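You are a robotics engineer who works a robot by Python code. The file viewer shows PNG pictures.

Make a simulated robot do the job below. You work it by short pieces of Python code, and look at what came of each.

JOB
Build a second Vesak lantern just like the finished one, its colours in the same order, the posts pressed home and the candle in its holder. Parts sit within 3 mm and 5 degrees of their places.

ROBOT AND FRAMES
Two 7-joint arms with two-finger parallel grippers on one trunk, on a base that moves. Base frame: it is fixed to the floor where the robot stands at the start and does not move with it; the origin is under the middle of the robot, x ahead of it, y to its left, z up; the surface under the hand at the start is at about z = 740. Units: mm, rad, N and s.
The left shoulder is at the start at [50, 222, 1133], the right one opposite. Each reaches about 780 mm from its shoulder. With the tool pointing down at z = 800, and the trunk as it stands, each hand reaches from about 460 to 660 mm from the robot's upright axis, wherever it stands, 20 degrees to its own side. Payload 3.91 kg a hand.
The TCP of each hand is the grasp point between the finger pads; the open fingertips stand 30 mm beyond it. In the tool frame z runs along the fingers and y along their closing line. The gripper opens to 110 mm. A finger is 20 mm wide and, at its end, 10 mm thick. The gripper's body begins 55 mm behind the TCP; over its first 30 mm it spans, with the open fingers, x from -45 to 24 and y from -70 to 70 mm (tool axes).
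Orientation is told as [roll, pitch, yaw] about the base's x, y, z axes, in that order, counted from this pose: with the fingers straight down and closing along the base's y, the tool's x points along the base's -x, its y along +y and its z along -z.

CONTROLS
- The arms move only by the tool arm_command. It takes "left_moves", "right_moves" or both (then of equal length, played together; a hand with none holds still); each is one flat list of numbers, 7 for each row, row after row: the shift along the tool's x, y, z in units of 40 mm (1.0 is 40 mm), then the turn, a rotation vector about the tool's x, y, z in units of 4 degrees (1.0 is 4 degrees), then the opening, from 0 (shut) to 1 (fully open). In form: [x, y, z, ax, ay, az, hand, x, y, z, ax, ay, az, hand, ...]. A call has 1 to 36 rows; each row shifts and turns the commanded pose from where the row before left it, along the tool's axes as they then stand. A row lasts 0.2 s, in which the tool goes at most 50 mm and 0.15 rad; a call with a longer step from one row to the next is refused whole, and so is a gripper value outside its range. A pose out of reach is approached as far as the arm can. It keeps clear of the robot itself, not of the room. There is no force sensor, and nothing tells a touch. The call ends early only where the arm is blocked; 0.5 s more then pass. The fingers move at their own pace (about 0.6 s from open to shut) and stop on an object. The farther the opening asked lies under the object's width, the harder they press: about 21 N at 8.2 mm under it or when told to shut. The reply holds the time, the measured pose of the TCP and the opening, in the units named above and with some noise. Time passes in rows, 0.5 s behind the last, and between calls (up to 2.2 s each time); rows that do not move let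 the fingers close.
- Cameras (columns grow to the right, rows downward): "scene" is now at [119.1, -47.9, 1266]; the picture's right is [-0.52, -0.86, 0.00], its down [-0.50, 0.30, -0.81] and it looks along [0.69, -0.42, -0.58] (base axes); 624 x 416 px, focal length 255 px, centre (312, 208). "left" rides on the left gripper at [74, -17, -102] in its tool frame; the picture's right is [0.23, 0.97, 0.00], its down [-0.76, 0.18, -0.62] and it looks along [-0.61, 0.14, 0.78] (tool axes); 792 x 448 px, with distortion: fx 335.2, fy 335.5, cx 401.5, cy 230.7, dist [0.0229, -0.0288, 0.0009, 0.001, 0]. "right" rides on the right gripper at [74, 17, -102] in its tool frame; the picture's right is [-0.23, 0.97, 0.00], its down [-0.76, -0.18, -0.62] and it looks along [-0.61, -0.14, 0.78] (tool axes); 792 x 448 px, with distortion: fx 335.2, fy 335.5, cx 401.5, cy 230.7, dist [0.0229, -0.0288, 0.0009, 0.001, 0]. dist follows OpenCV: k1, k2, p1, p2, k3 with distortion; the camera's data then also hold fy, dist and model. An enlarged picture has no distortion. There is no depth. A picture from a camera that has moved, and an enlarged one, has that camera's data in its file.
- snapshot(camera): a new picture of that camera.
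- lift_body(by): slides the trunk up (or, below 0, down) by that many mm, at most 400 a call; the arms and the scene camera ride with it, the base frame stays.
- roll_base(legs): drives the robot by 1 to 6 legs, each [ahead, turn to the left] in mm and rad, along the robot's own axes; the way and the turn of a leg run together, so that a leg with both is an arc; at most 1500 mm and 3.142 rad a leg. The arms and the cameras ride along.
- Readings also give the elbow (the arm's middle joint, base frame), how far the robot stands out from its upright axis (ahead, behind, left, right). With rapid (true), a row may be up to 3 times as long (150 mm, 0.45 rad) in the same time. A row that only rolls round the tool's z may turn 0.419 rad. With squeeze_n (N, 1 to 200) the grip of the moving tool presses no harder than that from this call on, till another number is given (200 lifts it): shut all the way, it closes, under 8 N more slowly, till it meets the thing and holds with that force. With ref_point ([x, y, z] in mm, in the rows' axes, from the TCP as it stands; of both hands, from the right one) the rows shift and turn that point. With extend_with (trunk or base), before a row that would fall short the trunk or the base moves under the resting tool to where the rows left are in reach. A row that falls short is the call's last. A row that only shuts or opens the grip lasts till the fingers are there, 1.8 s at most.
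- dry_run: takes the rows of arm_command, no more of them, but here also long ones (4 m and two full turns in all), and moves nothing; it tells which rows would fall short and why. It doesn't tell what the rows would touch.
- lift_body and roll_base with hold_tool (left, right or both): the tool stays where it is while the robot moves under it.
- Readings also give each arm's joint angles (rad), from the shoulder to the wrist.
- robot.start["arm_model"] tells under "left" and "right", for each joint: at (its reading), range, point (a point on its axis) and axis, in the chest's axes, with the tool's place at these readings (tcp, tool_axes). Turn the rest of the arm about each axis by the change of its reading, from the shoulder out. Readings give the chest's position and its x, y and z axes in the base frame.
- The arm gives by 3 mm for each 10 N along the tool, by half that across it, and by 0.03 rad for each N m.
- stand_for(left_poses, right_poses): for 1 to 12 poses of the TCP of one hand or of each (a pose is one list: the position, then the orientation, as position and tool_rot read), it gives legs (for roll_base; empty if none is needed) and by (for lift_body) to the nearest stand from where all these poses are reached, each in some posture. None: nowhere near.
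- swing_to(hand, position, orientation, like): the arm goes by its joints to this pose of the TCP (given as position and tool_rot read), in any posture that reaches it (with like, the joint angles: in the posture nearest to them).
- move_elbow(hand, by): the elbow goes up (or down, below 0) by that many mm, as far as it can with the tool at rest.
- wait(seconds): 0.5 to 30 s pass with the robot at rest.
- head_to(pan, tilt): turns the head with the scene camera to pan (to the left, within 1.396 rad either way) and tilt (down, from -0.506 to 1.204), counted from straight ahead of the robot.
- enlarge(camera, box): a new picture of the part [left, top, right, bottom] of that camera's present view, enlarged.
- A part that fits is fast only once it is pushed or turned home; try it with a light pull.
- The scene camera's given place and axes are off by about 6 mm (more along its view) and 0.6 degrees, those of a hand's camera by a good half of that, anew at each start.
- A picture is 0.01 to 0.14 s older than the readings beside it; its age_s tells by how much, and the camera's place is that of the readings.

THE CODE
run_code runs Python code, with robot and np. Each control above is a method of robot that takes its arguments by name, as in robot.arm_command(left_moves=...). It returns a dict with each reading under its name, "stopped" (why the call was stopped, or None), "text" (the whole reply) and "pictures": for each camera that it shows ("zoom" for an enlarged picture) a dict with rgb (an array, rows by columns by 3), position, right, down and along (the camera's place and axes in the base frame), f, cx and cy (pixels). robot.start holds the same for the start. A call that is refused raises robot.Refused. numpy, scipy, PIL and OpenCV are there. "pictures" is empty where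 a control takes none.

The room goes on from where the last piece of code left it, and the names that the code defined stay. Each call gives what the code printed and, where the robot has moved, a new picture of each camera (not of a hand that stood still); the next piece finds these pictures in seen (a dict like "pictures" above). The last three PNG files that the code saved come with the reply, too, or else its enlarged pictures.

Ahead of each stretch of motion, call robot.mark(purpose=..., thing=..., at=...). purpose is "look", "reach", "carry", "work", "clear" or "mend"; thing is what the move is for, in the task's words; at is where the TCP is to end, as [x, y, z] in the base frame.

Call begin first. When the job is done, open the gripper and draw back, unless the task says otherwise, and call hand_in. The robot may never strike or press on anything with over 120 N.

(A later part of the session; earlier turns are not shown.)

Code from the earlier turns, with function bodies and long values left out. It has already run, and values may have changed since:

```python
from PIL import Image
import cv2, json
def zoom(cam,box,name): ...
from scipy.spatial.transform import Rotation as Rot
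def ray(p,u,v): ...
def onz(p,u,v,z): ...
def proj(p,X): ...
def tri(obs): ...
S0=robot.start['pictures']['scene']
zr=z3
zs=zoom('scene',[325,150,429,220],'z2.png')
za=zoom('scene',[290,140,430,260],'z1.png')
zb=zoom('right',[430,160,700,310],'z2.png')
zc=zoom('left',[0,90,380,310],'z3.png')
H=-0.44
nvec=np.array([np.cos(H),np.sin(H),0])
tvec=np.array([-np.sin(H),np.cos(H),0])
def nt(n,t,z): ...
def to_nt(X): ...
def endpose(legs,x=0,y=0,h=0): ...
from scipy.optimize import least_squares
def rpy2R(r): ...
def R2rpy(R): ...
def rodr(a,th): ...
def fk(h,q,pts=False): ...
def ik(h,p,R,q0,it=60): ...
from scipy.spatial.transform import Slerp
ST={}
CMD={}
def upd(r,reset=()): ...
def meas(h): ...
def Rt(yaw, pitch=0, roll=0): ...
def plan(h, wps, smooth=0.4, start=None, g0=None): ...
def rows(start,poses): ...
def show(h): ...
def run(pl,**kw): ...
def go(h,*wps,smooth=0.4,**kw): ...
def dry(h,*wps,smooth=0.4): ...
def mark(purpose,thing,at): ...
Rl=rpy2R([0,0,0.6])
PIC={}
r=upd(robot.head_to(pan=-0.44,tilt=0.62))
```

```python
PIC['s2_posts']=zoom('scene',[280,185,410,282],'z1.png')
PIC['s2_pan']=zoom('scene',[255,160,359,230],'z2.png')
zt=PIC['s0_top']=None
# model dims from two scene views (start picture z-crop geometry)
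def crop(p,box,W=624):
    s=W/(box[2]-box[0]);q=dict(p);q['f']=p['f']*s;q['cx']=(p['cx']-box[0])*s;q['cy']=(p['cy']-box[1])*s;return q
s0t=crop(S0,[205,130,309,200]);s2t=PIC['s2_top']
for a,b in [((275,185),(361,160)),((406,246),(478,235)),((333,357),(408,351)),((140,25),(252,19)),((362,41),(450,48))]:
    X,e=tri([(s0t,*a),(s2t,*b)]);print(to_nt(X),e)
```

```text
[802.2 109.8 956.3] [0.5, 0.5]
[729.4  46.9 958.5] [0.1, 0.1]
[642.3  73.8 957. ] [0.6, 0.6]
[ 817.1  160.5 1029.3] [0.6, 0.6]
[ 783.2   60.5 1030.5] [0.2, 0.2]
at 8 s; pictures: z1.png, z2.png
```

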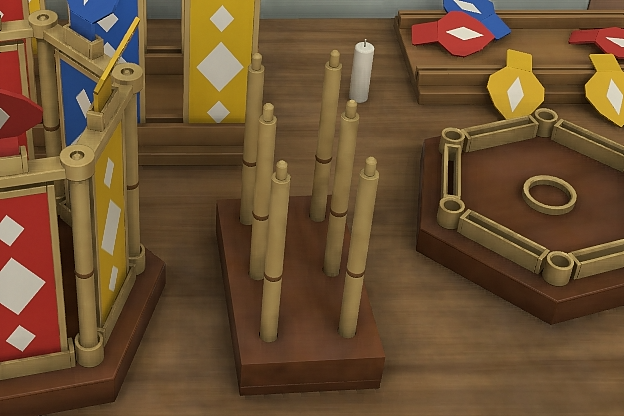

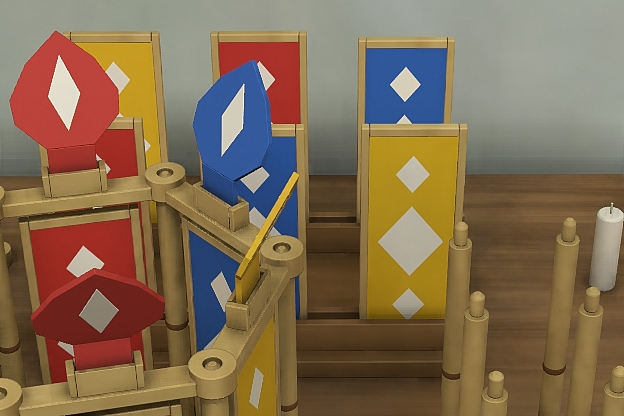

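```python
s2=PIC['s2']
print('holder',to_nt(onz(PIC['s2_ring'],266,342,750)))
print('ring',[to_nt(onz(PIC['s2_ring'],*uv,760)) for uv in [(169,156),(226,219),(252,88)]])
print('base',[to_nt(onz(PIC['s2_base'],*uv,793)) for uv in [(196,224),(197,128),(326,101),(468,162),(490,267),(345,300)]])
print('candle',to_nt(onz(PIC['s2_pet'],68,254,750)))
print('posts',[to_nt(onz(PIC['s2_posts'],*uv,780)) for uv in [(269,337),(349,333),(258,276),(333,272),(248,221),(319,218)]])
print('petals',[to_nt(onz(PIC['s2_pet'],*uv,770)) for uv in [(218,128),(212,165),(286,250),(422,250),(435,178),(530,212)]])
print('panel rack',to_nt(onz(PIC['s2_posts'],240,165,750)))
def stand(n,t,th,z=1233):
    return nt(n,t,z),Rot.from_euler('z',H+np.radians(th)).as_matrix()
def simpath(h,stn,q,poses,verbose=True):
    c,Rc=stn;out=[]
    p0,R0_=fk(h,q)
    for nm,p,R in poses:
        p1=Rc.T@(p-c);R1=Rc.T@R
        sl=Slerp([0,1],Rot.from_matrix([R0_,R1]))
        for s in np.linspace(0,1,12)[1:]:
            q,e=ik(h,p0+(p1-p0)*s,sl(s).as_matrix(),q)
        p0,R0_=p1,R1
        _,_,P,A=fk(h,q,True);P=P@Rc.T+c
        # clearance of upper arm / forearm axis to model (cylinder r=110, top 1030)
        pts=np.vstack([np.linspace(P[1],P[3],10),np.linspace(P[3],P[5],10)])
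        d=[np.hypot(max(0,np.hypot(to_nt(x)[0]-713,to_nt(x)[1]-137)-110),max(0,x[2]-1030)) for x in pts]
        if verbose:print('%-10s err %.1f elbow'%(nm,e),to_nt(P[3]),'clear %.0f'%min(d),np.round(q,2).tolist())
    return q
for th in (-18.7,-8):
  print(th)
  q=simpath('left',stand(370,-125,th),np.array(ST['left_joint angles']),[('holder',nt(806,333,782),Rt(0)),('up',nt(806,333,1100),Rt(0)),('over',nt(790,-285,1100),Rt(-30)),('place',nt(790,-285,810),Rt(-30)),('candle',nt(983,-168,800),Rt(-30,15)),('panelup',nt(900,0,1100),Rt(0)),('panel',nt(900,180,900),Rt(0)),('slotfar',nt(860,-330,920),Rt(-30))])
```

```text
holder [807.5 332.  750. ]
ring [array([987.3, 448.1, 760. ]), array([915.6, 386.8, 760. ]), array([1074.8,  415.8,  760. ])]
base [array([ 785.5, -204.2,  793. ]), array([ 875.8, -223.6,  793. ]), array([ 904.2, -311.5,  793. ]), array([ 842.4, -379.9,  793. ]), array([ 749.8, -359.4,  793. ]), array([ 723.6, -271.7,  793. ])]
candle [ 991.8 -163.8  750. ]
posts [array([658.4, -51.3, 780. ]), array([ 662.3, -108.2,  780. ]), array([718.8, -47.3, 780. ]), array([ 723.1, -104.1,  780. ]), array([780.1, -43.2, 780. ]), array([ 783.8, -100.2,  780. ])]
petals [array([1130.4, -296. ,  770. ]), array([1077.1, -279.9,  770. ]), array([ 968.7, -306.8,  770. ]), array([ 968.9, -399.2,  770. ]), array([1059.6, -438.4,  770. ]), array([1015.4, -490.5,  770. ])]
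panel rack [887.9 -43.4 750. ]
-18.7
holder     err 0.0 elbow [ 625.5  332.  1197.3] clear 90 [1.04, 1.44, -1.98, 1.31, 1.8, -0.66, 0.1]
up         err 0.0 elbow [ 522.5  365.5 1246.1] clear 232 [1.45, 1.85, -1.3, 1.7, 1.62, -1.72, 0.18]
over       err 0.0 elbow [ 778.3   -1.5 1236.6] clear 205 [1.57, 0.15, -1.38, 1.43, 1.54, -1.76, 1.08]
place      err 0.0 elbow [ 739.1  -17.8 1096.7] clear 82 [1.1, 0.06, -1.68, 1.1, 1.2, -1.25, 0.93]
candle     err 0.0 elbow [ 756.    43.5 1103.6] clear 64 [1.11, 0.27, -1.59, 0.76, 1.25, -0.91, 0.4]
panelup    err 0.0 elbow [ 737.5  233.5 1240.6] clear 206 [1.6, 0.98, -1.42, 1.68, 1.6, -1.74, 1.03]
panel      err 0.0 elbow [ 664.6  307.6 1197.9] clear 94 [1.2, 1.31, -1.59, 1.53, 1.48, -1.19, 0.57]
slotfar    err 0.0 elbow [ 741.2  -71.9 1161.2] clear 162 [1.32, -0.11, -1.58, 0.75, 1.39, -1.4, 0.69]
-8
holder     err 0.0 elbow [ 591.   342.  1164.5] clear 90 [1.02, 1.21, -1.77, 1.21, 1.64, -0.83, 0.13]
up         err 0.0 elbow [ 525.6  376.7 1237. ] clear 243 [1.59, 1.52, -1.41, 1.61, 1.58, -1.76, 0.23]
over       err 0.0 elbow [ 733.1   -3.8 1257.6] clear 220 [1.65, -0.11, -1.47, 1.19, 1.61, -1.68, 0.92]
place      err 0.0 elbow [ 691.2  -36.3 1108.4] clear 102 [1.13, -0.24, -1.79, 0.79, 1.33, -1.2, 0.74]
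candle     err 19.7 elbow [ 691.4  -32.6 1105.2] clear 94 [1.12, -0.23, -1.71, 0.09, 1.58, -0.88, -0.04]
panelup    err 106.1 elbow [ 738.5   20.5 1270.1] clear 224 [1.67, -0.03, -1.16, 0.05, 1.17, -1.87, 0.22]
panel      err 90.0 elbow [ 733.8  134.8 1152.5] clear 90 [1.25, 0.35, -1.07, 0.05, 1.17, -1.45, -0.18]
slotfar    err 116.0 elbow [ 690.8  -75.7 1167. ] clear 170 [1.3, -0.38, -1.31, 0.05, 1.4, -1.35, 0.03]
at 8 s; pictures: none, as the robot has not moved
```

```python
mark('reach','candle holder',nt(852,262,1110))
r=upd(robot.roll_base(legs=[[0,-0.766],[390,0]]),('left','right'));print(r['text'])
r=upd(robot.head_to(pan=0.2,tilt=0.92))
x,y,h=ST['robot x, y, heading'];print(to_nt([x,y,0]),np.degrees(h-H))
show('left');show('right')
```

```text
t: 16.8
left_position: [813.4, -57.4, 1111.2]
left_tool_rot: [0.0, 0.003, -0.161]
left_width: 66.2
left_joint angles: [1.543, 1.634, -1.314, 1.7, 1.602, -1.798, 0.674]
left_elbow: [608.4, 135.6, 1238.2]
right_position: [160.5, -757.0, 1152.8]
right_tool_rot: [-0.002, 0.0, -0.762]
right_width: 110.0
right_joint angles: [0.969, 1.456, -0.536, 1.868, 1.637, -2.007, 0.391]
right_elbow: [-72.1, -643.5, 1222.1]
trunk travel left (down, up): [-474.0, 8.0]
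robot x, y, heading: [213.6, -205.4, -0.766]
stands out: [390.0, 293.0, 580.0, 577.0]
chest position: [214.3, -203.4, 1232.7]
chest axes: [[0.7222, -0.6916, 0.0], [0.6916, 0.7222, 0.0], [0.0, 0.0, 1.0]]
head pan, tilt: [-0.438, 0.62]
stopped in leg 2: the robot was blocked (the scanner: something stands in the base's way); the commanded pose is now the measured one
[280.7 -94.9   0. ] -18.67842412126484
left t 18.2 ntz [ 760.4  294.5 1111.2] err(ntz) [0. 0. 0.] rot err deg [0.0, 0.0, 0.0] w 66.2 elbow [ 492.7  381.8 1238.2] chest z 1232.7 q [1.543, 1.634, -1.314, 1.7, 1.602, -1.798, 0.674] stopped None
right t 18.2 ntz [ 467.6 -616.5 1152.8] err(ntz) [0. 0. 0.] rot err deg [0.0, 0.0, 0.0] w 110.0 elbow [ 208.9 -612.9 1222.1] chest z 1232.7 q [0.969, 1.456, -0.536, 1.868, 1.637, -2.007, 0.391] stopped None
at 18 s; pictures: scene, right, left
```

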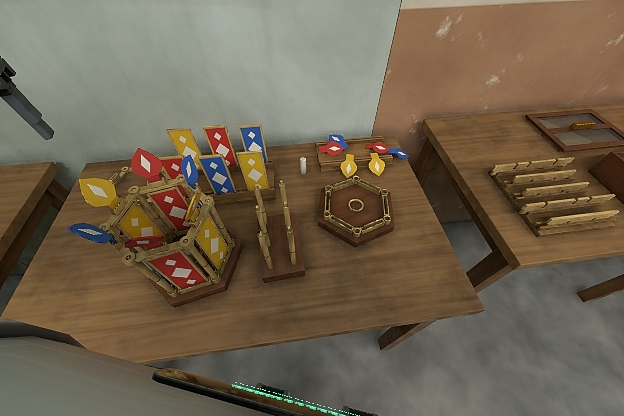

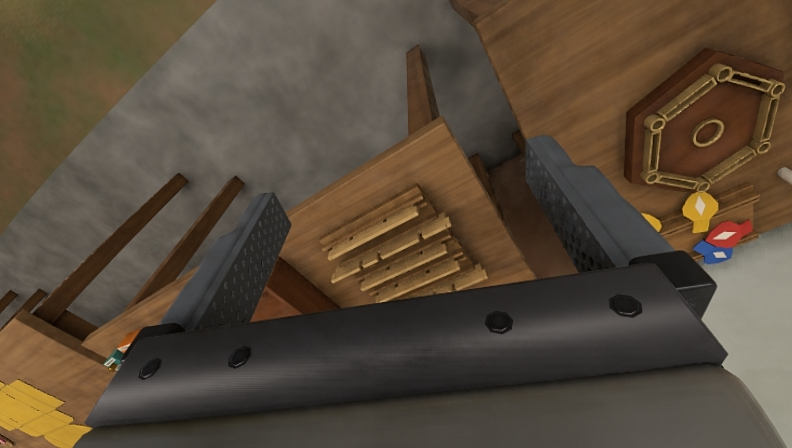

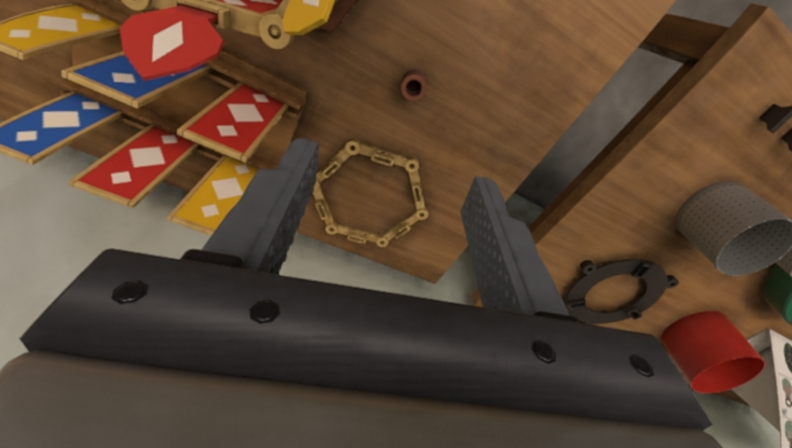

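```python
S3=PIC['s3']=seen['scene'];PIC['l3']=seen['left'];PIC['r3']=seen['right']
z=zoom('scene',[140,300,440,416],'z1.png')
x,y,h=ST['robot x, y, heading']
def torob(X):
    x,y,h=ST['robot x, y, heading'];return Rot.from_euler('z',-h).apply(np.array(X)-[x,y,0])
print('cam',torob(S3['position']))
for zz in (250,400,700,1000,1150):
    print(zz,[torob(onz(S3,*uv,zz)) for uv in [(155,372),(235,385),(370,412)]])
for uv in [(378,340),(381,350),(387,349)]:
    X=onz(S3,*uv,0);print('leg',to_nt(X),torob(X))
for uv in [(484,310),(200,347)]:
    X=onz(S3,*uv,750);print('edge',to_nt(X),torob(X))
```

```text
cam [ 115.4   16.6 1339.5]
250 [array([ 86.3, 588.9, 250. ]), array([108.1, 291.5, 250. ]), array([ 129. , -178.2,  250. ])]
400 [array([ 90.3, 510.1, 400. ]), array([109.1, 253.7, 400. ]), array([ 127.1, -151.4,  400. ])]
700 [array([ 98.3, 352.5, 700. ]), array([111.1, 178. , 700. ]), array([123.4, -97.7, 700. ])]
1000 [array([ 106.3,  195. , 1000. ]), array([ 113.1,  102.3, 1000. ]), array([ 119.6,  -44.1, 1000. ])]
1150 [array([ 110.3,  116.2, 1150. ]), array([ 114.1,   64.5, 1150. ]), array([ 117.8,  -17.2, 1150. ])]
leg [ 589.7 -455.2    0. ] [ 408.1 -242.4    0. ]
leg [ 547.3 -457.4    0. ] [ 368.6 -258.1    0. ]
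leg [ 547.8 -486.2    0. ] [ 378.4 -285.2    0. ]
edge [ 510.5 -516.6  750. ] [ 352.7 -326.   750. ]
edge [513.3 101.3 750. ] [157.5 260.3 750. ]
at 18 s; pictures: z1.png
```

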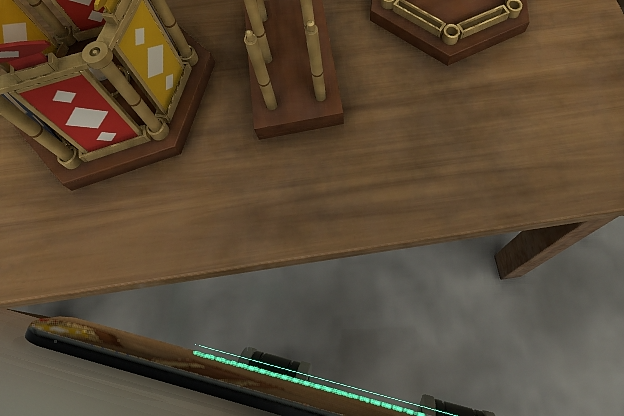

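```python
PIC['l3_ring']=zoom('left',[270,60,490,260],'z1.png')
PIC['l3_pan']=zoom('left',[0,0,330,240],'z2.png')
PIC['s3_pan']=zoom('scene',[150,115,290,215],'z3.png')
```

```text
at 18 s; pictures: z1.png, z2.png, z3.png
```

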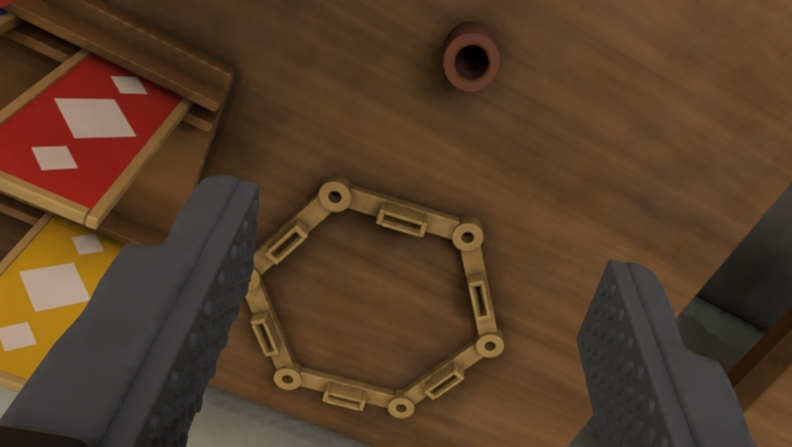

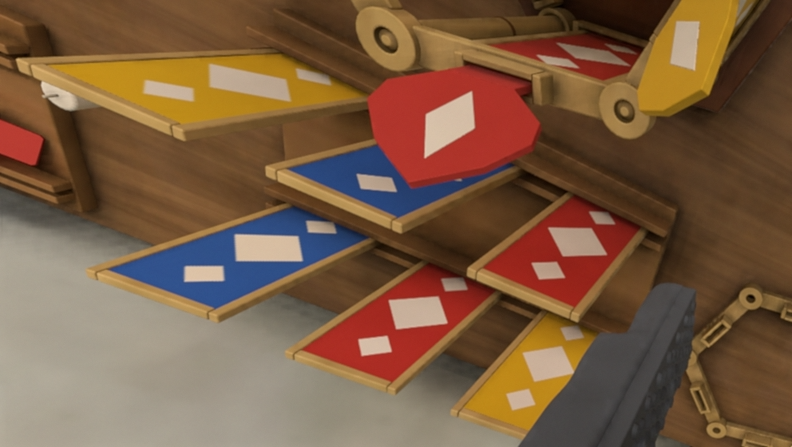

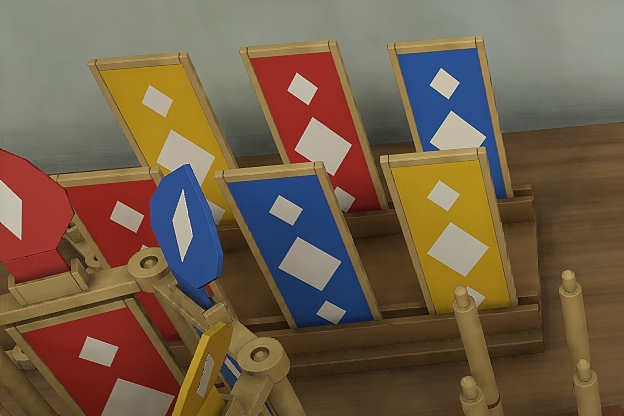

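```python
PIC['s3_base']=zoom('scene',[300,174,410,250],'z1.png')
PIC['s3_pet']=zoom('scene',[296,120,416,190],'z2.png')
PIC['r3_base']=zoom('right',[600,40,792,280],'z3.png')
```

```text
at 18 s; pictures: z1.png, z2.png, z3.png
```

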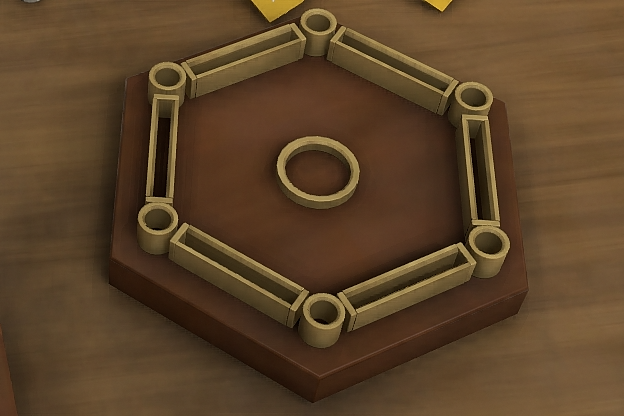

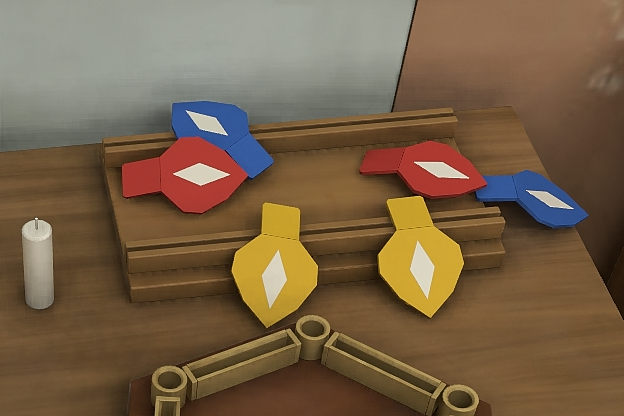

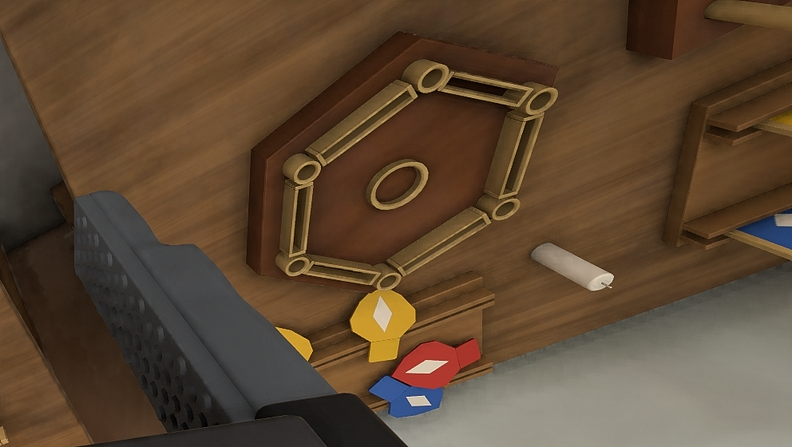

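```python
PIC['s0_base']=zs;PIC['r0_base']=zr;PIC['s0_a']=za;PIC['r0_b']=zb;PIC['l0_c']=zc;PIC['s0_top']=s0t
# sockets: k0 = near-left, then clockwise from above: k1 far-left, k2 far, k3 far-right, k4 near-right, k5 near
OBS=[]
def add(pic,**kw):
    for k,uv in kw.items(): OBS.append((pic,k,uv))
add('s0_base',k0=(187,327),k1=(183,238),k2=(312,205),k4=(489,348),k5=(345,391),c=(326,304))
add('r0_base',k5=(447,170),k0=(565,283),k1=(503,390),k2=(344,402),k3=(223,309),c=(394,283))
add('r1_base',k5=(423,82),k0=(517,185),k1=(465,283),k2=(336,293),k3=(236,210),k4=(268,98),c=(377,187))
add('s2_base',k0=(196,224),k1=(197,128),k2=(326,101),k3=(468,162),k4=(490,267),k5=(345,300),c=(332,206))
add('s3_base',k0=(157,217),k1=(167,76),k2=(319,22),k3=(474,97),k4=(488,242),k5=(324,310),c=(318,168))
add('r3_base',k5=(432,77),k0=(542,100),k1=(505,210),k2=(388,282),k3=(296,268),k4=(305,171),c=(400,187),wick=(611,288),py1=(382,315),pr1=(428,368),pb1=(418,401))
add('s3_pet',wick=(36,219),py1=(275,279),pr1=(201,174),pb1=(207,122),py2=(421,269),pr2=(441,170),pb2=(549,199))
add('s2_pet',wick=(77,173),py1=(286,251),pr1=(213,166),pb1=(217,127),py2=(422,252),pr2=(436,179),pb2=(531,212))
add('s0_base',wick=(51,118),py1=(267,187),pr1=(191,112),pb1=(192,76),py2=(406,183),pr2=(413,114))
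add('r1_base',py1=(344,329),py2=(218,310),pr2=(172,383))
add('l0_c',wick=(14,431))
add('l3_pan',wick=(42,94),FYr=(18,63),FYl=(182,135),FBr=(266,170),FBl=(402,228),FRr=(467,273),FRl=(577,318),BBr=(88,272),BBl=(216,318),BRr=(287,353),BRl=(393,390),BYr=(451,412),m1=(384,37),m2=(625,111))
add('s3_pan',FYr=(486,149),FYl=(380,157),FBr=(323,163),FBl=(215,172),FRr=(160,168),FRl=(48,177),BBr=(482,37),BBl=(388,44),BRr=(336,42),BRl=(239,48),BYr=(187,54),BYl=(88,61),m1=(149,262),m3=(260,355),t_bl=(461,290),t_br=(568,274),t_ml=(468,380),t_mr=(583,364))
add('s2_pan',FYr=(467,125),FYl=(361,125),FBr=(304,125),FRr=(143,119),FRl=(39,119),BBr=(454,38),BBl=(359,38),BRr=(306,33),BRl=(211,33),BYr=(159,32),m1=(164,174),m3=(283,248),t_bl=(461,226),t_br=(569,222),t_ml=(477,296),t_mr=(593,291))
add('s2_top',m1=(361,160),m3=(478,235),m2=(180,182))
add('s0_top',m1=(275,185),m3=(406,246))
add('s2_posts',t_fl=(281,164),t_fr=(371,160),t_ml=(268,106),t_mr=(351,103),t_bl=(256,56),t_br=(334,53))
add('s0_a',t_fl=(150,175),t_fr=(227,168),t_ml=(137,135),t_mr=(208,127),t_bl=(124,97),t_br=(192,91))
add('r1_posts',t_fr=(388,264),t_fl=(509,277),t_mr=(351,359),t_ml=(464,371))
add('l0_c',t_fl=(58,358))
add('l3_ring',g0=(468,237),g1=(489,346),g2=(401,408),g3=(287,379),g5=(335,196),hold=(471,63))
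add('s2_ring',g0=(226,219),g1=(169,156),g2=(252,88),hold=(261,307))
def camof(n): return {'s':'scene','r':'right','l':'left'}[n[0]]
def standof(n): return 0 if int(n[1])<3 else 1
def corr(p,c,off=None):
    A=np.array([p['right'],p['down'],p['along']]).T
    U,_,Vt=np.linalg.svd(A);A=U@Vt
    q=dict(p);A2=A@Rot.from_rotvec(c[3:6]).as_matrix();pos=np.array(p['position'])+A@c[:3]
    if off is not None:
        Rz=Rot.from_euler('z',off[2]).as_matrix();cc=np.array([214,-204,0]);pos=Rz@(pos-cc)+cc+[off[0],off[1],0];A2=Rz@A2
    q['position']=pos;q['right'],q['down'],q['along']=A2.T
    return q
names=sorted({o[1] for o in OBS if sum(1 for b in OBS if b[1]==o[1])>1})
X0=np.array([tri([(PIC[p],*uv) for p,k,uv in OBS if k==n])[0] for n in names])
grp=sorted({o[0][:2] for o in OBS})
def res(x):
    C=dict(scene=x[0:6],right=x[6:12],left=x[12:18]);off=x[18:21];G=x[21:21+6*len(grp)].reshape(-1,6);X=x[21+6*len(grp):].reshape(-1,3);out=[]
    cams={n:corr(PIC[n],C[camof(n)]+G[grp.index(n[:2])],off if standof(n) else None) for n in {o[0] for o in OBS}}
    for p,k,uv in OBS:
        if k in names: out+=list((proj(cams[p],X[names.index(k)])[0]-uv)/1.2)
    out+=list(x[0:3]/5)+list(x[3:6]/0.008)+list(x[6:9]/3)+list(x[9:12]/0.005)+list(x[12:15]/3)+list(x[15:18]/0.005)+list(off/[5,5,0.005])
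    out+=list((G/[1,1,1,.002,.002,.002]).ravel())
    return np.array(out)
sol=least_squares(res,np.r_[np.zeros(21+6*len(grp)),X0.ravel()],loss='soft_l1',x_scale='jac')
x=sol.x;print('rms',np.sqrt(np.mean(sol.fun**2)))
for i,c in enumerate(('scene','right','left')):print(c,x[6*i:6*i+3],np.round(np.degrees(x[6*i+3:6*i+6]),2).tolist())
print(x[18:21].round(4).tolist())
CAL=dict(scene=x[0:6].copy(),right=x[6:12].copy(),left=x[12:18].copy())
PT=dict(zip(names,x[21+6*len(grp):].reshape(-1,3)))
for n in names:print(n,to_nt(PT[n]))
print([round(np.linalg.norm(PT['k%d'%i]-PT['k%d'%((i+1)%6)]),1) for i in range(6)])
```

```text
rms 0.5482394752973595
scene [ 8.2  1.7 -2.3] [-0.69, -0.56, -0.39]
right [-0.1 -0.5 -0.5] [0.1, -0.25, -0.19]
left [0.9 1.5 2. ] [0.13, -0.18, -0.02]
[2.0885, -1.1086, 0.0003]
BBl [1005.1   10.4  918.4]
BBr [1007.2  -50.5  917.4]
BRl [1010.2  106.1  919.3]
BRr [1014.1   45.   916.8]
BYr [1012.7  140.3  917.4]
FBl [893.  104.1 917.7]
FBr [894.5  42.2 917.4]
FRl [899.3 199.  918.7]
FRr [902.9 137.6 916.5]
FYl [894.8   8.6 918.3]
FYr [896.3 -53.3 917.1]
c [ 810.5 -293.3  772.2]
g0 [900.9 388.9 751. ]
g1 [972.3 450.4 750. ]
g2 [1061.6  420.2  748. ]
hold [798.5 331.9 765.7]
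k0 [ 782.  -205.4  782.1]
k1 [ 873.4 -224.1  781.3]
k2 [ 902.1 -311.9  782. ]
k3 [ 840.8 -381.1  781.4]
k4 [ 750.1 -363.1  780.8]
k5 [ 720.9 -274.6  781.3]
m1 [792.7 110.3 948.6]
m2 [771.9 200.4 947.8]
m3 [724.3  46.4 949.4]
pb1 [1104.6 -285.4  770.9]
pb2 [1031.9 -502.9  745.4]
pr1 [1057.5 -273.7  767.2]
pr2 [1049.7 -433.   761.9]
py1 [ 966.4 -305.3  757.4]
py2 [ 966.4 -398.8  756. ]
t_bl [773.7 -43.  928.9]
t_br [777.7 -99.  929.5]
t_fl [652.7 -52.8 929.6]
t_fr [ 657.2 -108.7  929.5]
t_ml [713.5 -47.8 929.1]
t_mr [ 717.6 -104.   929.1]
wick [ 983.8 -160.7  807. ]
[np.float64(93.3), np.float64(92.3), np.float64(92.4), np.float64(92.5), np.float64(93.2), np.float64(92.3)]
at 18 s; pictures: none, as the robot has not moved
```

```python
def cz(cam,box,name=None):
    r=robot.enlarge(camera=cam,box=[float(b) for b in box]);p=r['pictures']['zoom']
    if name: Image.fromarray(p['rgb']).save(name)
    return p
def C(p,cam): return corr(p,CAL[cam])
def zat(cam,X,half,name=None):
    p=C(robot.snapshot(camera=cam)['pictures'][cam],cam);u,v=proj(p,X)[0];Hh,W=p['rgb'].shape[:2]
    hw=half;hh=half*Hh/W
    u=np.clip(u,hw,W-hw);v=np.clip(v,hh,Hh-hh)
    return cz(cam,[u-hw,v-hh,u+hw,v+hh],name)
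hp=PT['hold'].copy()
mark('reach','candle holder',[hp[0],hp[1],781])
w=[dict(p=nt(795,335,1040),R=Rt(-20),g=0.5),dict(p=[hp[0],hp[1],850],v=160)]
dry('left',*w,dict(p=[hp[0],hp[1],781]))
r=go('left',*w)
PIC['l4_hold']=zat('left',hp,100,'z1.png')
print({k:(np.round(v,4).tolist() if k!='rgb' and k!='model' else '') for k,v in PIC['l4_hold'].items()})
```

```text
dry 15 every row is in reach
left t 21.3 ntz [798.7 330.3 852.2] err(ntz) [ 0.2 -1.6  2.2] rot err deg [0.33, 0.06, 0.23] w 55.0 elbow [ 555.7  352.6 1195.4] chest z 1229.7 q [1.152, 1.375, -1.737, 1.25, 1.682, -1.0, -0.175] stopped None
{'position': [799.2, 0.3, 953.0], 'right': [0.5287, 0.8489, 0.0032], 'down': [0.6638, -0.4158, 0.6217], 'along': [0.529, -0.3265, -0.7832], 'f': 1329.9, 'cx': 401.5, 'cy': 623.9, 'age_s': 0.079, 'rgb': ''}
at 21 s; pictures: scene, left, z1.png
```

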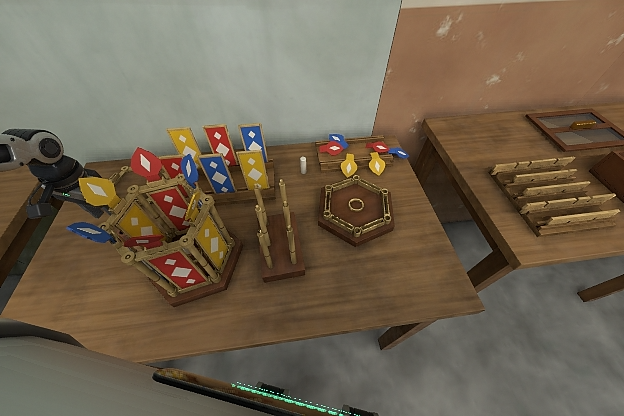

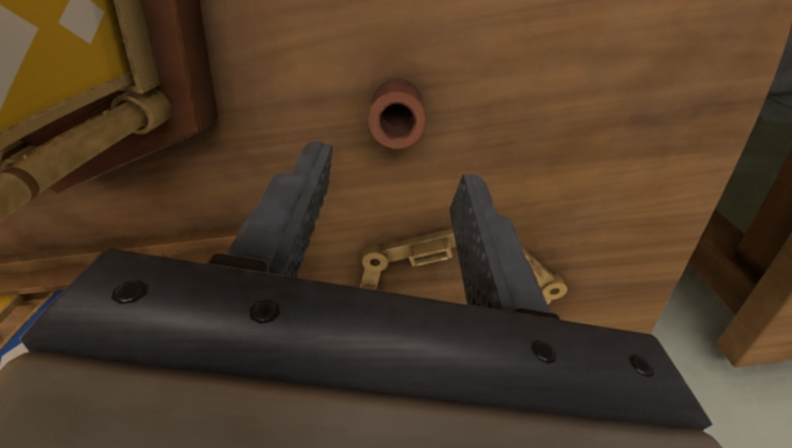

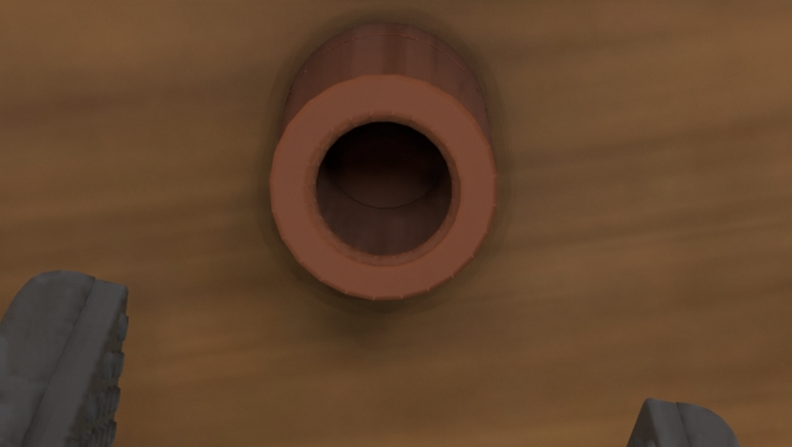

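```python
from scipy.ndimage import map_coordinates, gaussian_filter
def circ(c,r,n=72,a0=0,a1=360,axis=None):
    a=np.radians(np.linspace(a0,a1,n,endpoint=(a1-a0)<360))
    ex,ey=nvec,tvec
    if axis is not None:
        ex=nvec-axis*(nvec@axis);ex/=np.linalg.norm(ex);ey=np.cross(axis,ex)
    return np.array(c)+r*(np.outer(np.cos(a),ex)+np.outer(np.sin(a),ey))
def edgepts(p,uv,nrm,rng=6,sign=0,sig=1.0):
    img=gaussian_filter(p['rgb'].astype(float),(sig,sig,0));s=np.arange(-rng,rng+.01,0.25);out=[];st=[]
    for a,b in zip(uv,nrm):
        xy=a+np.outer(s,b)
        prof=np.stack([map_coordinates(img[...,c],[xy[:,1]-0.5,xy[:,0]-0.5],order=1,mode='nearest') for c in range(3)],1)
        g=np.gradient(prof,axis=0)*4
        m=np.linalg.norm(g,axis=1) if sign==0 else sign*g.sum(1)/1.7
        m=np.convolve(m,np.ones(5)/5,'same')
        i=np.argmax(m);out.append(a+s[i]*b);st.append(m[i])
    return np.array(out),np.array(st)
def fitcirc(p,c,r,rng=6,sign=0,arcs=((0,360),),fixr=False,fixz=True,axis=None):
    c=np.array(c,float)
    for it in range(3):
        P=np.vstack([circ(c,r,max(8,int((b-a)/5)),a,b,axis) for a,b in arcs]);uv=proj(p,P);nr=proj(p,c+(P-c)*1.02)-uv;nr/=np.linalg.norm(nr,axis=1)[:,None]
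        e,st=edgepts(p,uv,nr,rng if it==0 else max(2.5,rng/2),sign)
        ok=st>0.3*np.median(st)
        Q=np.array([onz(p,*q,c[2]) for q in e[ok]])
        f=lambda x:np.hypot(Q[:,0]-x[0],Q[:,1]-x[1])-(r if fixr else x[2])
        s=least_squares(f,[c[0],c[1],r],loss='cauchy',f_scale=0.15);c[:2]=s.x[:2]
        if not fixr:r=s.x[2]
    return c,r,float(np.median(np.abs(s.fun)))
def draw(p,name,curves=(),pts=(),up=1):
    im=np.ascontiguousarray(p['rgb'].copy())
    if up>1: im=cv2.resize(im,None,fx=up,fy=up,interpolation=cv2.INTER_CUBIC)
    cols=[(0,255,0),(0,255,255),(255,0,255),(255,255,255)]
    for i,cv in enumerate(curves):
        uv=proj(p,cv)*up-0.5;cv2.polylines(im,[np.round(uv*16).astype(np.int32)],True,cols[i%4],1,cv2.LINE_AA,4)
    for X in pts:
        u,v=proj(p,X)[0]*up-0.5;cv2.drawMarker(im,(int(round(u)),int(round(v))),(0,255,0),cv2.MARKER_CROSS,9,1)
    Image.fromarray(im).save(name)
a=C(PIC['l3_ring'],'left');b=C(PIC['l4_hold'],'left')
X,e=tri([(a,471.5,63),(b,384,187)]);print(to_nt(X),e)
for zz in (764,767,770):
    ca,ra,ea=fitcirc(a,onz(a,471.5,63,zz),14.5,4,-1);cb,rb,eb=fitcirc(b,onz(b,384,187,zz),15.5,10,-1)
    print(zz,to_nt(ca),round(ra,2),to_nt(cb),round(rb,2),round(eb,2))
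ci,ri,_=fitcirc(b,onz(b,384,187,767),9.4,6,1);print(ri)
cb,rb,eb=fitcirc(b,onz(b,384,187,767),15.5,10,-1)
draw(b,'z1.png',[circ(cb,rb),circ(ci,ri),circ([cb[0],cb[1],741],rb)])
s=C(PIC['s3_base'],'scene')
for r0,sg in ((21,-1),(17,1)):
    c_,r_,e_=fitcirc(s,PT['c'],r0,5,sg);print('base ring',to_nt(c_),round(r_,2),e_)
for i in range(6):
    c_,r_,e_=fitcirc(s,PT['k%d'%i],7.5,4,1);print('socket',to_nt(c_),round(r_,2),e_)
```

```text
[793.6 331.6 767.7] [1.3, 1.3]
764 [795.5 332.8 764. ] 15.91 [794.5 330.4 764. ] 16.23 0.12
767 [794.9 332.3 767. ] 15.8 [793.4 330.6 767. ] 15.97 0.12
770 [794.2 331.9 770. ] 15.71 [792.3 330.8 770. ] 15.71 0.12
9.621381257277159
base ring [ 808.6 -293.1  772.2] 21.0 0.12232760187483827
base ring [ 807.8 -292.7  772.2] 16.83 0.0639027214439487
socket [ 779.3 -205.4  782.1] 6.67 0.10016324988959058
socket [ 870.7 -224.1  781.3] 6.65 0.11600779674639261
socket [ 899.4 -311.5  782. ] 6.6 0.11372774953952769
socket [ 838.5 -381.   781.4] 6.6 0.06410706310099279
socket [ 748.1 -362.6  780.8] 6.63 0.10101750867992276
socket [ 718.5 -274.8  781.3] 6.64 0.09897721812755211
at 21 s; pictures: z1.png
```

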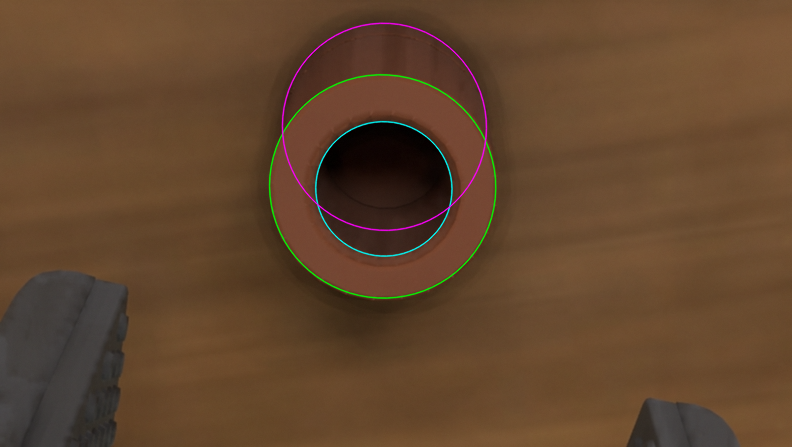

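```python
pm,Rm=meas('left')
tgt=CMD['left'][0]+(cb-pm);tgt[2]=783-1.5
mark('reach','candle holder',tgt)
r=go('left',dict(p=tgt+[0,0,25],v=120),dict(p=tgt,v=70))
r=go('left',dict(g=0,T=0.1),smooth=0)
PIC['l5_hold']=zat('left',cb,100,'z1.png');P5=meas('left')
```

```text
left t 22.8 ntz [793.2 331.4 783.3] err(ntz) [-0.  -0.8  1.8] rot err deg [0.35, 0.12, 0.23] w 55.0 elbow [ 575.5  332.7 1160.3] chest z 1229.8 q [0.979, 1.234, -1.744, 1.063, 1.784, -0.841, -0.257] stopped None
left t 23.4 ntz [793.2 331.4 783.3] err(ntz) [-0.  -0.8  1.8] rot err deg [0.35, 0.12, 0.23] w 29.0 elbow [ 575.5  332.7 1160.3] chest z 1229.8 q [0.979, 1.234, -1.744, 1.063, 1.782, -0.841, -0.255] stopped None
at 23 s; pictures: scene, left, z1.png
```

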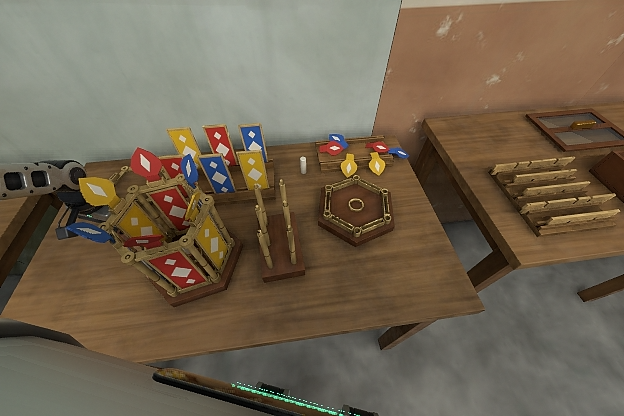

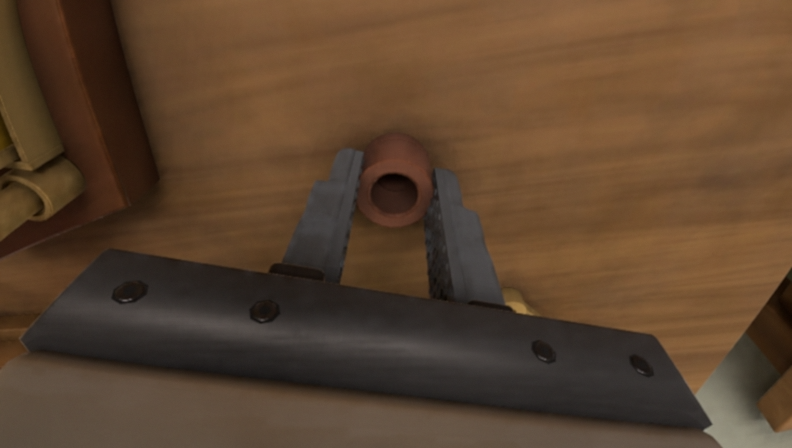

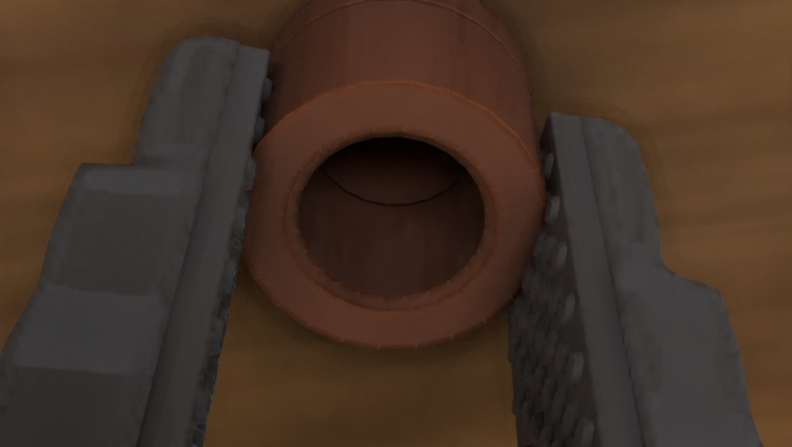

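```python
b5=C(PIC['l5_hold'],'left')
for zz in (765,768,771):
    c5,r5,e5=fitcirc(b5,onz(b5,392,214,zz),15.8,8,0,arcs=((-50,50),(130,230)))
    c6,r6,e6=fitcirc(b5,onz(b5,392,214,zz),9.6,8,1)
    c4,r4,_=fitcirc(b,onz(b,384,187,zz),9.6,6,1)
    print(zz,to_nt(c5),round(r5,2),to_nt(c6),round(r6,2),round(r4,2),to_nt(c4),'tool',P5[1].T@(c5-P5[0]))
p0=CMD['left'][0]
mark('carry','candle holder',[p0[0],p0[1],1090])
r=go('left',dict(p=p0+[0,0,30],v=100),dict(p=p0+[0,0,310],v=220))
r=upd(robot.roll_base(legs=[[0,0.326],[102,0]]),('left','right'));print(r['text'])
x,y,h=ST['robot x, y, heading'];print(to_nt([x,y,0]),np.degrees(h-H))
```

```text
765 [794.5 330.  765. ] 16.26 [794.3 329.9 765. ] 9.86 9.73 [793.9 330.7 765. ] tool [-1.8 -1.  18.3]
768 [792.6 330.3 768. ] 15.85 [792.4 330.2 768. ] 9.6 9.57 [792.8 330.9 768. ] tool [ 0.1 -1.4 15.3]
771 [790.3 330.3 771. ] 15.86 [790.5 330.5 771. ] 9.36 9.42 [791.8 331.  771. ] tool [ 2.2 -2.1 12.3]
left t 25.9 ntz [ 794.   331.9 1092.9] err(ntz) [ 0.8 -0.4  1.4] rot err deg [0.35, 0.12, 0.23] w 29.0 elbow [ 512.5  375.9 1233.8] chest z 1229.8 q [1.442, 1.566, -1.265, 1.471, 1.548, -1.747, -0.119] stopped None
t: 30.6
left_position: [817.7, 138.0, 1094.1]
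left_tool_rot: [0.004, 0.004, -0.461]
left_width: 29.0
left_joint angles: [1.44, 1.566, -1.265, 1.473, 1.55, -1.747, -0.119]
left_elbow: [546.1, 218.3, 1233.8]
right_position: [385.1, -766.3, 1154.1]
right_tool_rot: [-0.001, 0.001, -0.438]
right_width: 110.0
right_joint angles: [0.974, 1.452, -0.532, 1.864, 1.637, -2.016, 0.391]
right_elbow: [129.0, -733.6, 1220.0]
trunk travel left (down, up): [-472.0, 10.0]
robot x, y, heading: [260.9, -224.2, -0.441]
stands out: [397.0, 293.0, 623.0, 577.0]
chest position: [258.0, -225.2, 1231.0]
chest axes: [[0.9052, -0.4249, 0.0], [0.4249, 0.9052, 0.0], [0.0, 0.0, 1.0]]
head pan, tilt: [0.201, 0.92]
stopped in leg 2: the robot was blocked (the scanner: something stands in the base's way); the commanded pose is now the measured one
[331.5 -91.7   0. ] -0.05729577951308237
at 31 s; pictures: scene, right, left
```

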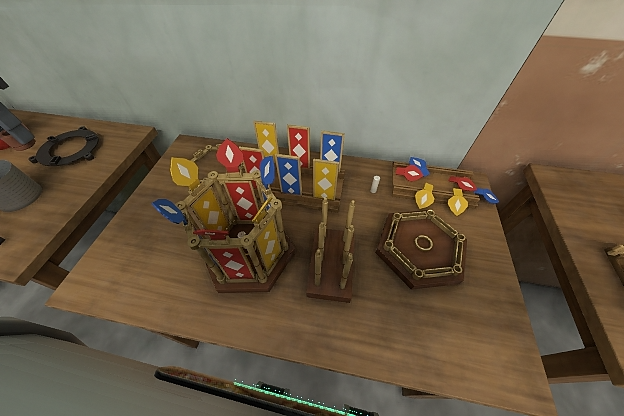

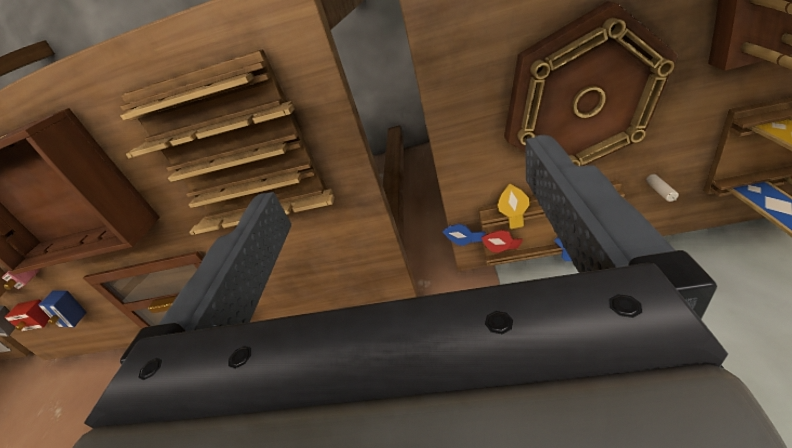

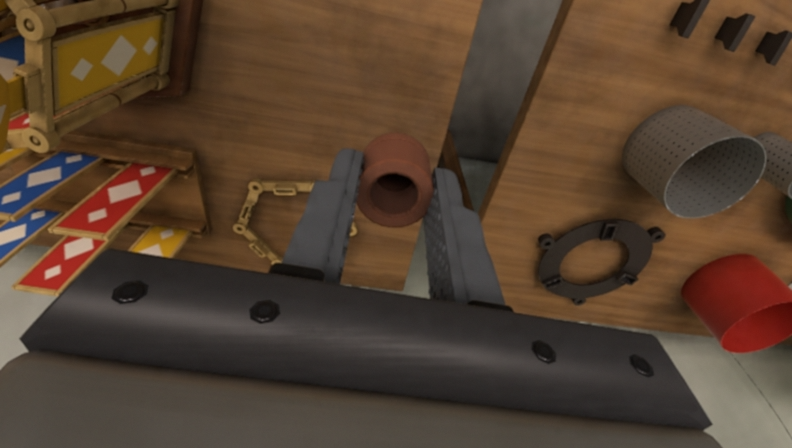

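```python
PIC['s6']=seen['scene'];PIC['r6']=seen['right']
PIC['r6_pet']=zoom('right',[425,160,625,290],'z1.png')
PIC['r6_base']=zoom('right',[480,0,720,180],'z2.png')
mark('look','room between the trunk and the table',CMD['right'][0])
r=go('right',dict(R=Rt(85),g=0.35,w=1.6))
```

```text
right t 32.4 ntz [ 675.  -529.3 1154.3] err(ntz) [ 0.1 -0.1  0.2] rot err deg [0.11, -0.01, -0.03] w 38.7 elbow [ 428.4 -609.8 1215.5] chest z 1231.0 q [0.946, 1.443, -0.497, 1.862, 1.634, -2.025, -1.093] stopped None
at 32 s; pictures: scene, right, z1.png, z2.png
```

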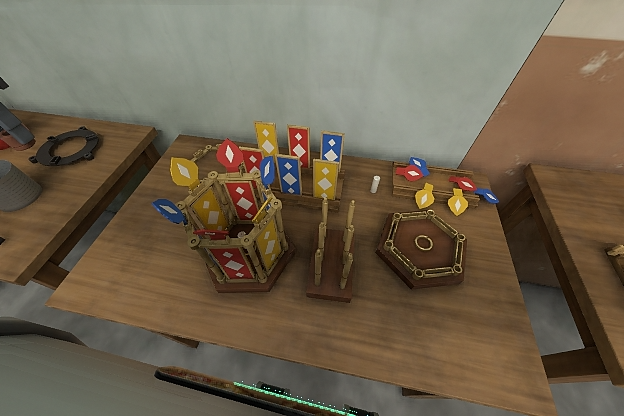

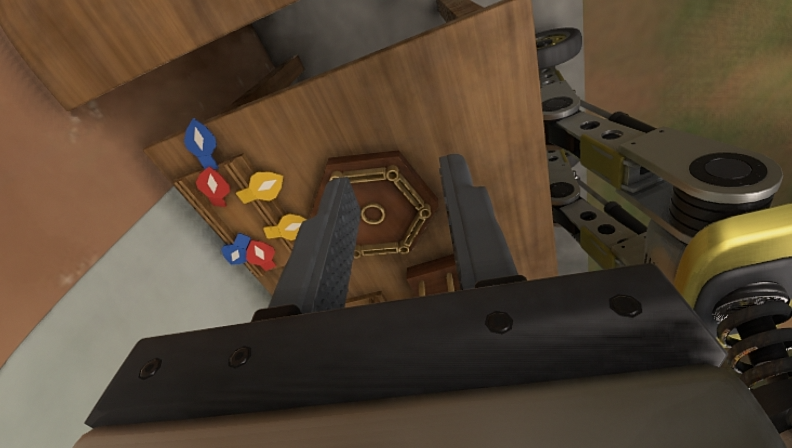

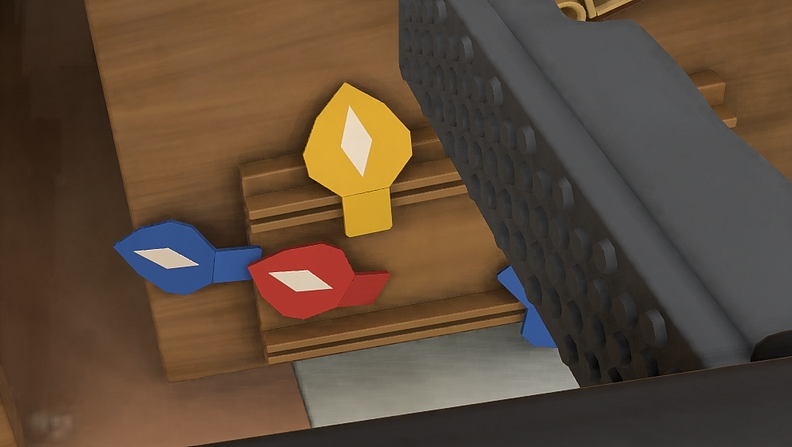

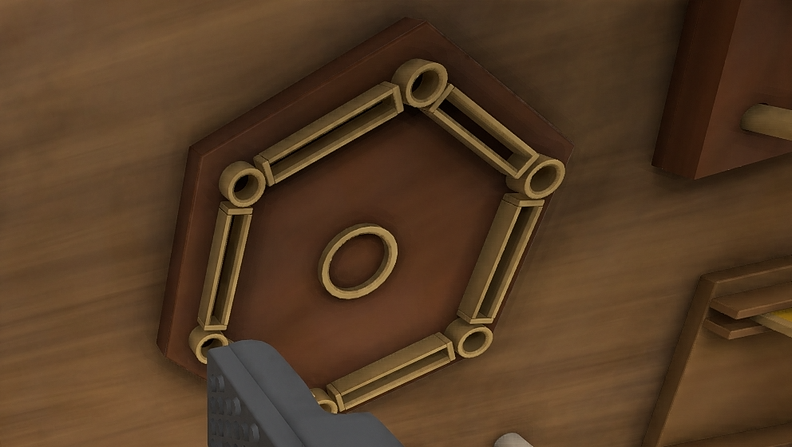

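```python
PIC['r7']=seen['right']
PIC['r7_leg']=zoom('right',[440,0,792,290],'z1.png')
PIC['r7_pet']=zoom('right',[130,105,410,290],'z2.png')
PIC['r7_base']=zoom('right',[280,140,490,270],'z3.png')
R7=C(PIC['r7'],'right')
print('cam',torob(R7['position']))
for nm,uv in dict(wheel=(556,40),wheelback=(582,42),knee=(560,106),kneefront=(541,108),knee2=(563,190),hip=(720,170),hipfront=(668,172)).items():
    o,d=ray(R7,*uv);o=torob(o);d=Rot.from_euler('z',-ST['robot x, y, heading'][2]).apply(d)
    print(nm,[ (o+d*(yy-o[1])/d[1]).round().tolist() for yy in ((-230,-190,-150) if nm!='knee2' else (70,110,150))])
print(to_nt(onz(R7,545,150,741)),to_nt(onz(R7,533,2,741)))
```

```text
cam [ 320.9 -510.8 1255.8]
wheel [[-19.0, -230.0, 227.0], [-67.0, -190.0, 80.0], [-115.0, -150.0, -66.0]]
wheelback [[-50.0, -230.0, 315.0], [-103.0, -190.0, 181.0], [-156.0, -150.0, 47.0]]
knee [[114.0, -230.0, 637.0], [84.0, -190.0, 548.0], [55.0, -150.0, 460.0]]
kneefront [[142.0, -230.0, 621.0], [117.0, -190.0, 531.0], [91.0, -150.0, 440.0]]
knee2 [[63.0, 70.0, 486.0], [45.0, 110.0, 433.0], [27.0, 150.0, 380.0]]
hip [[39.0, -230.0, 918.0], [-1.0, -190.0, 870.0], [-41.0, -150.0, 822.0]]
hipfront [[83.0, -230.0, 899.0], [49.0, -190.0, 849.0], [15.0, -150.0, 798.0]]
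[ 505.4 -302.8  741. ] [ 508.  -515.5  741. ]
at 32 s; pictures: z1.png, z2.png, z3.png
```

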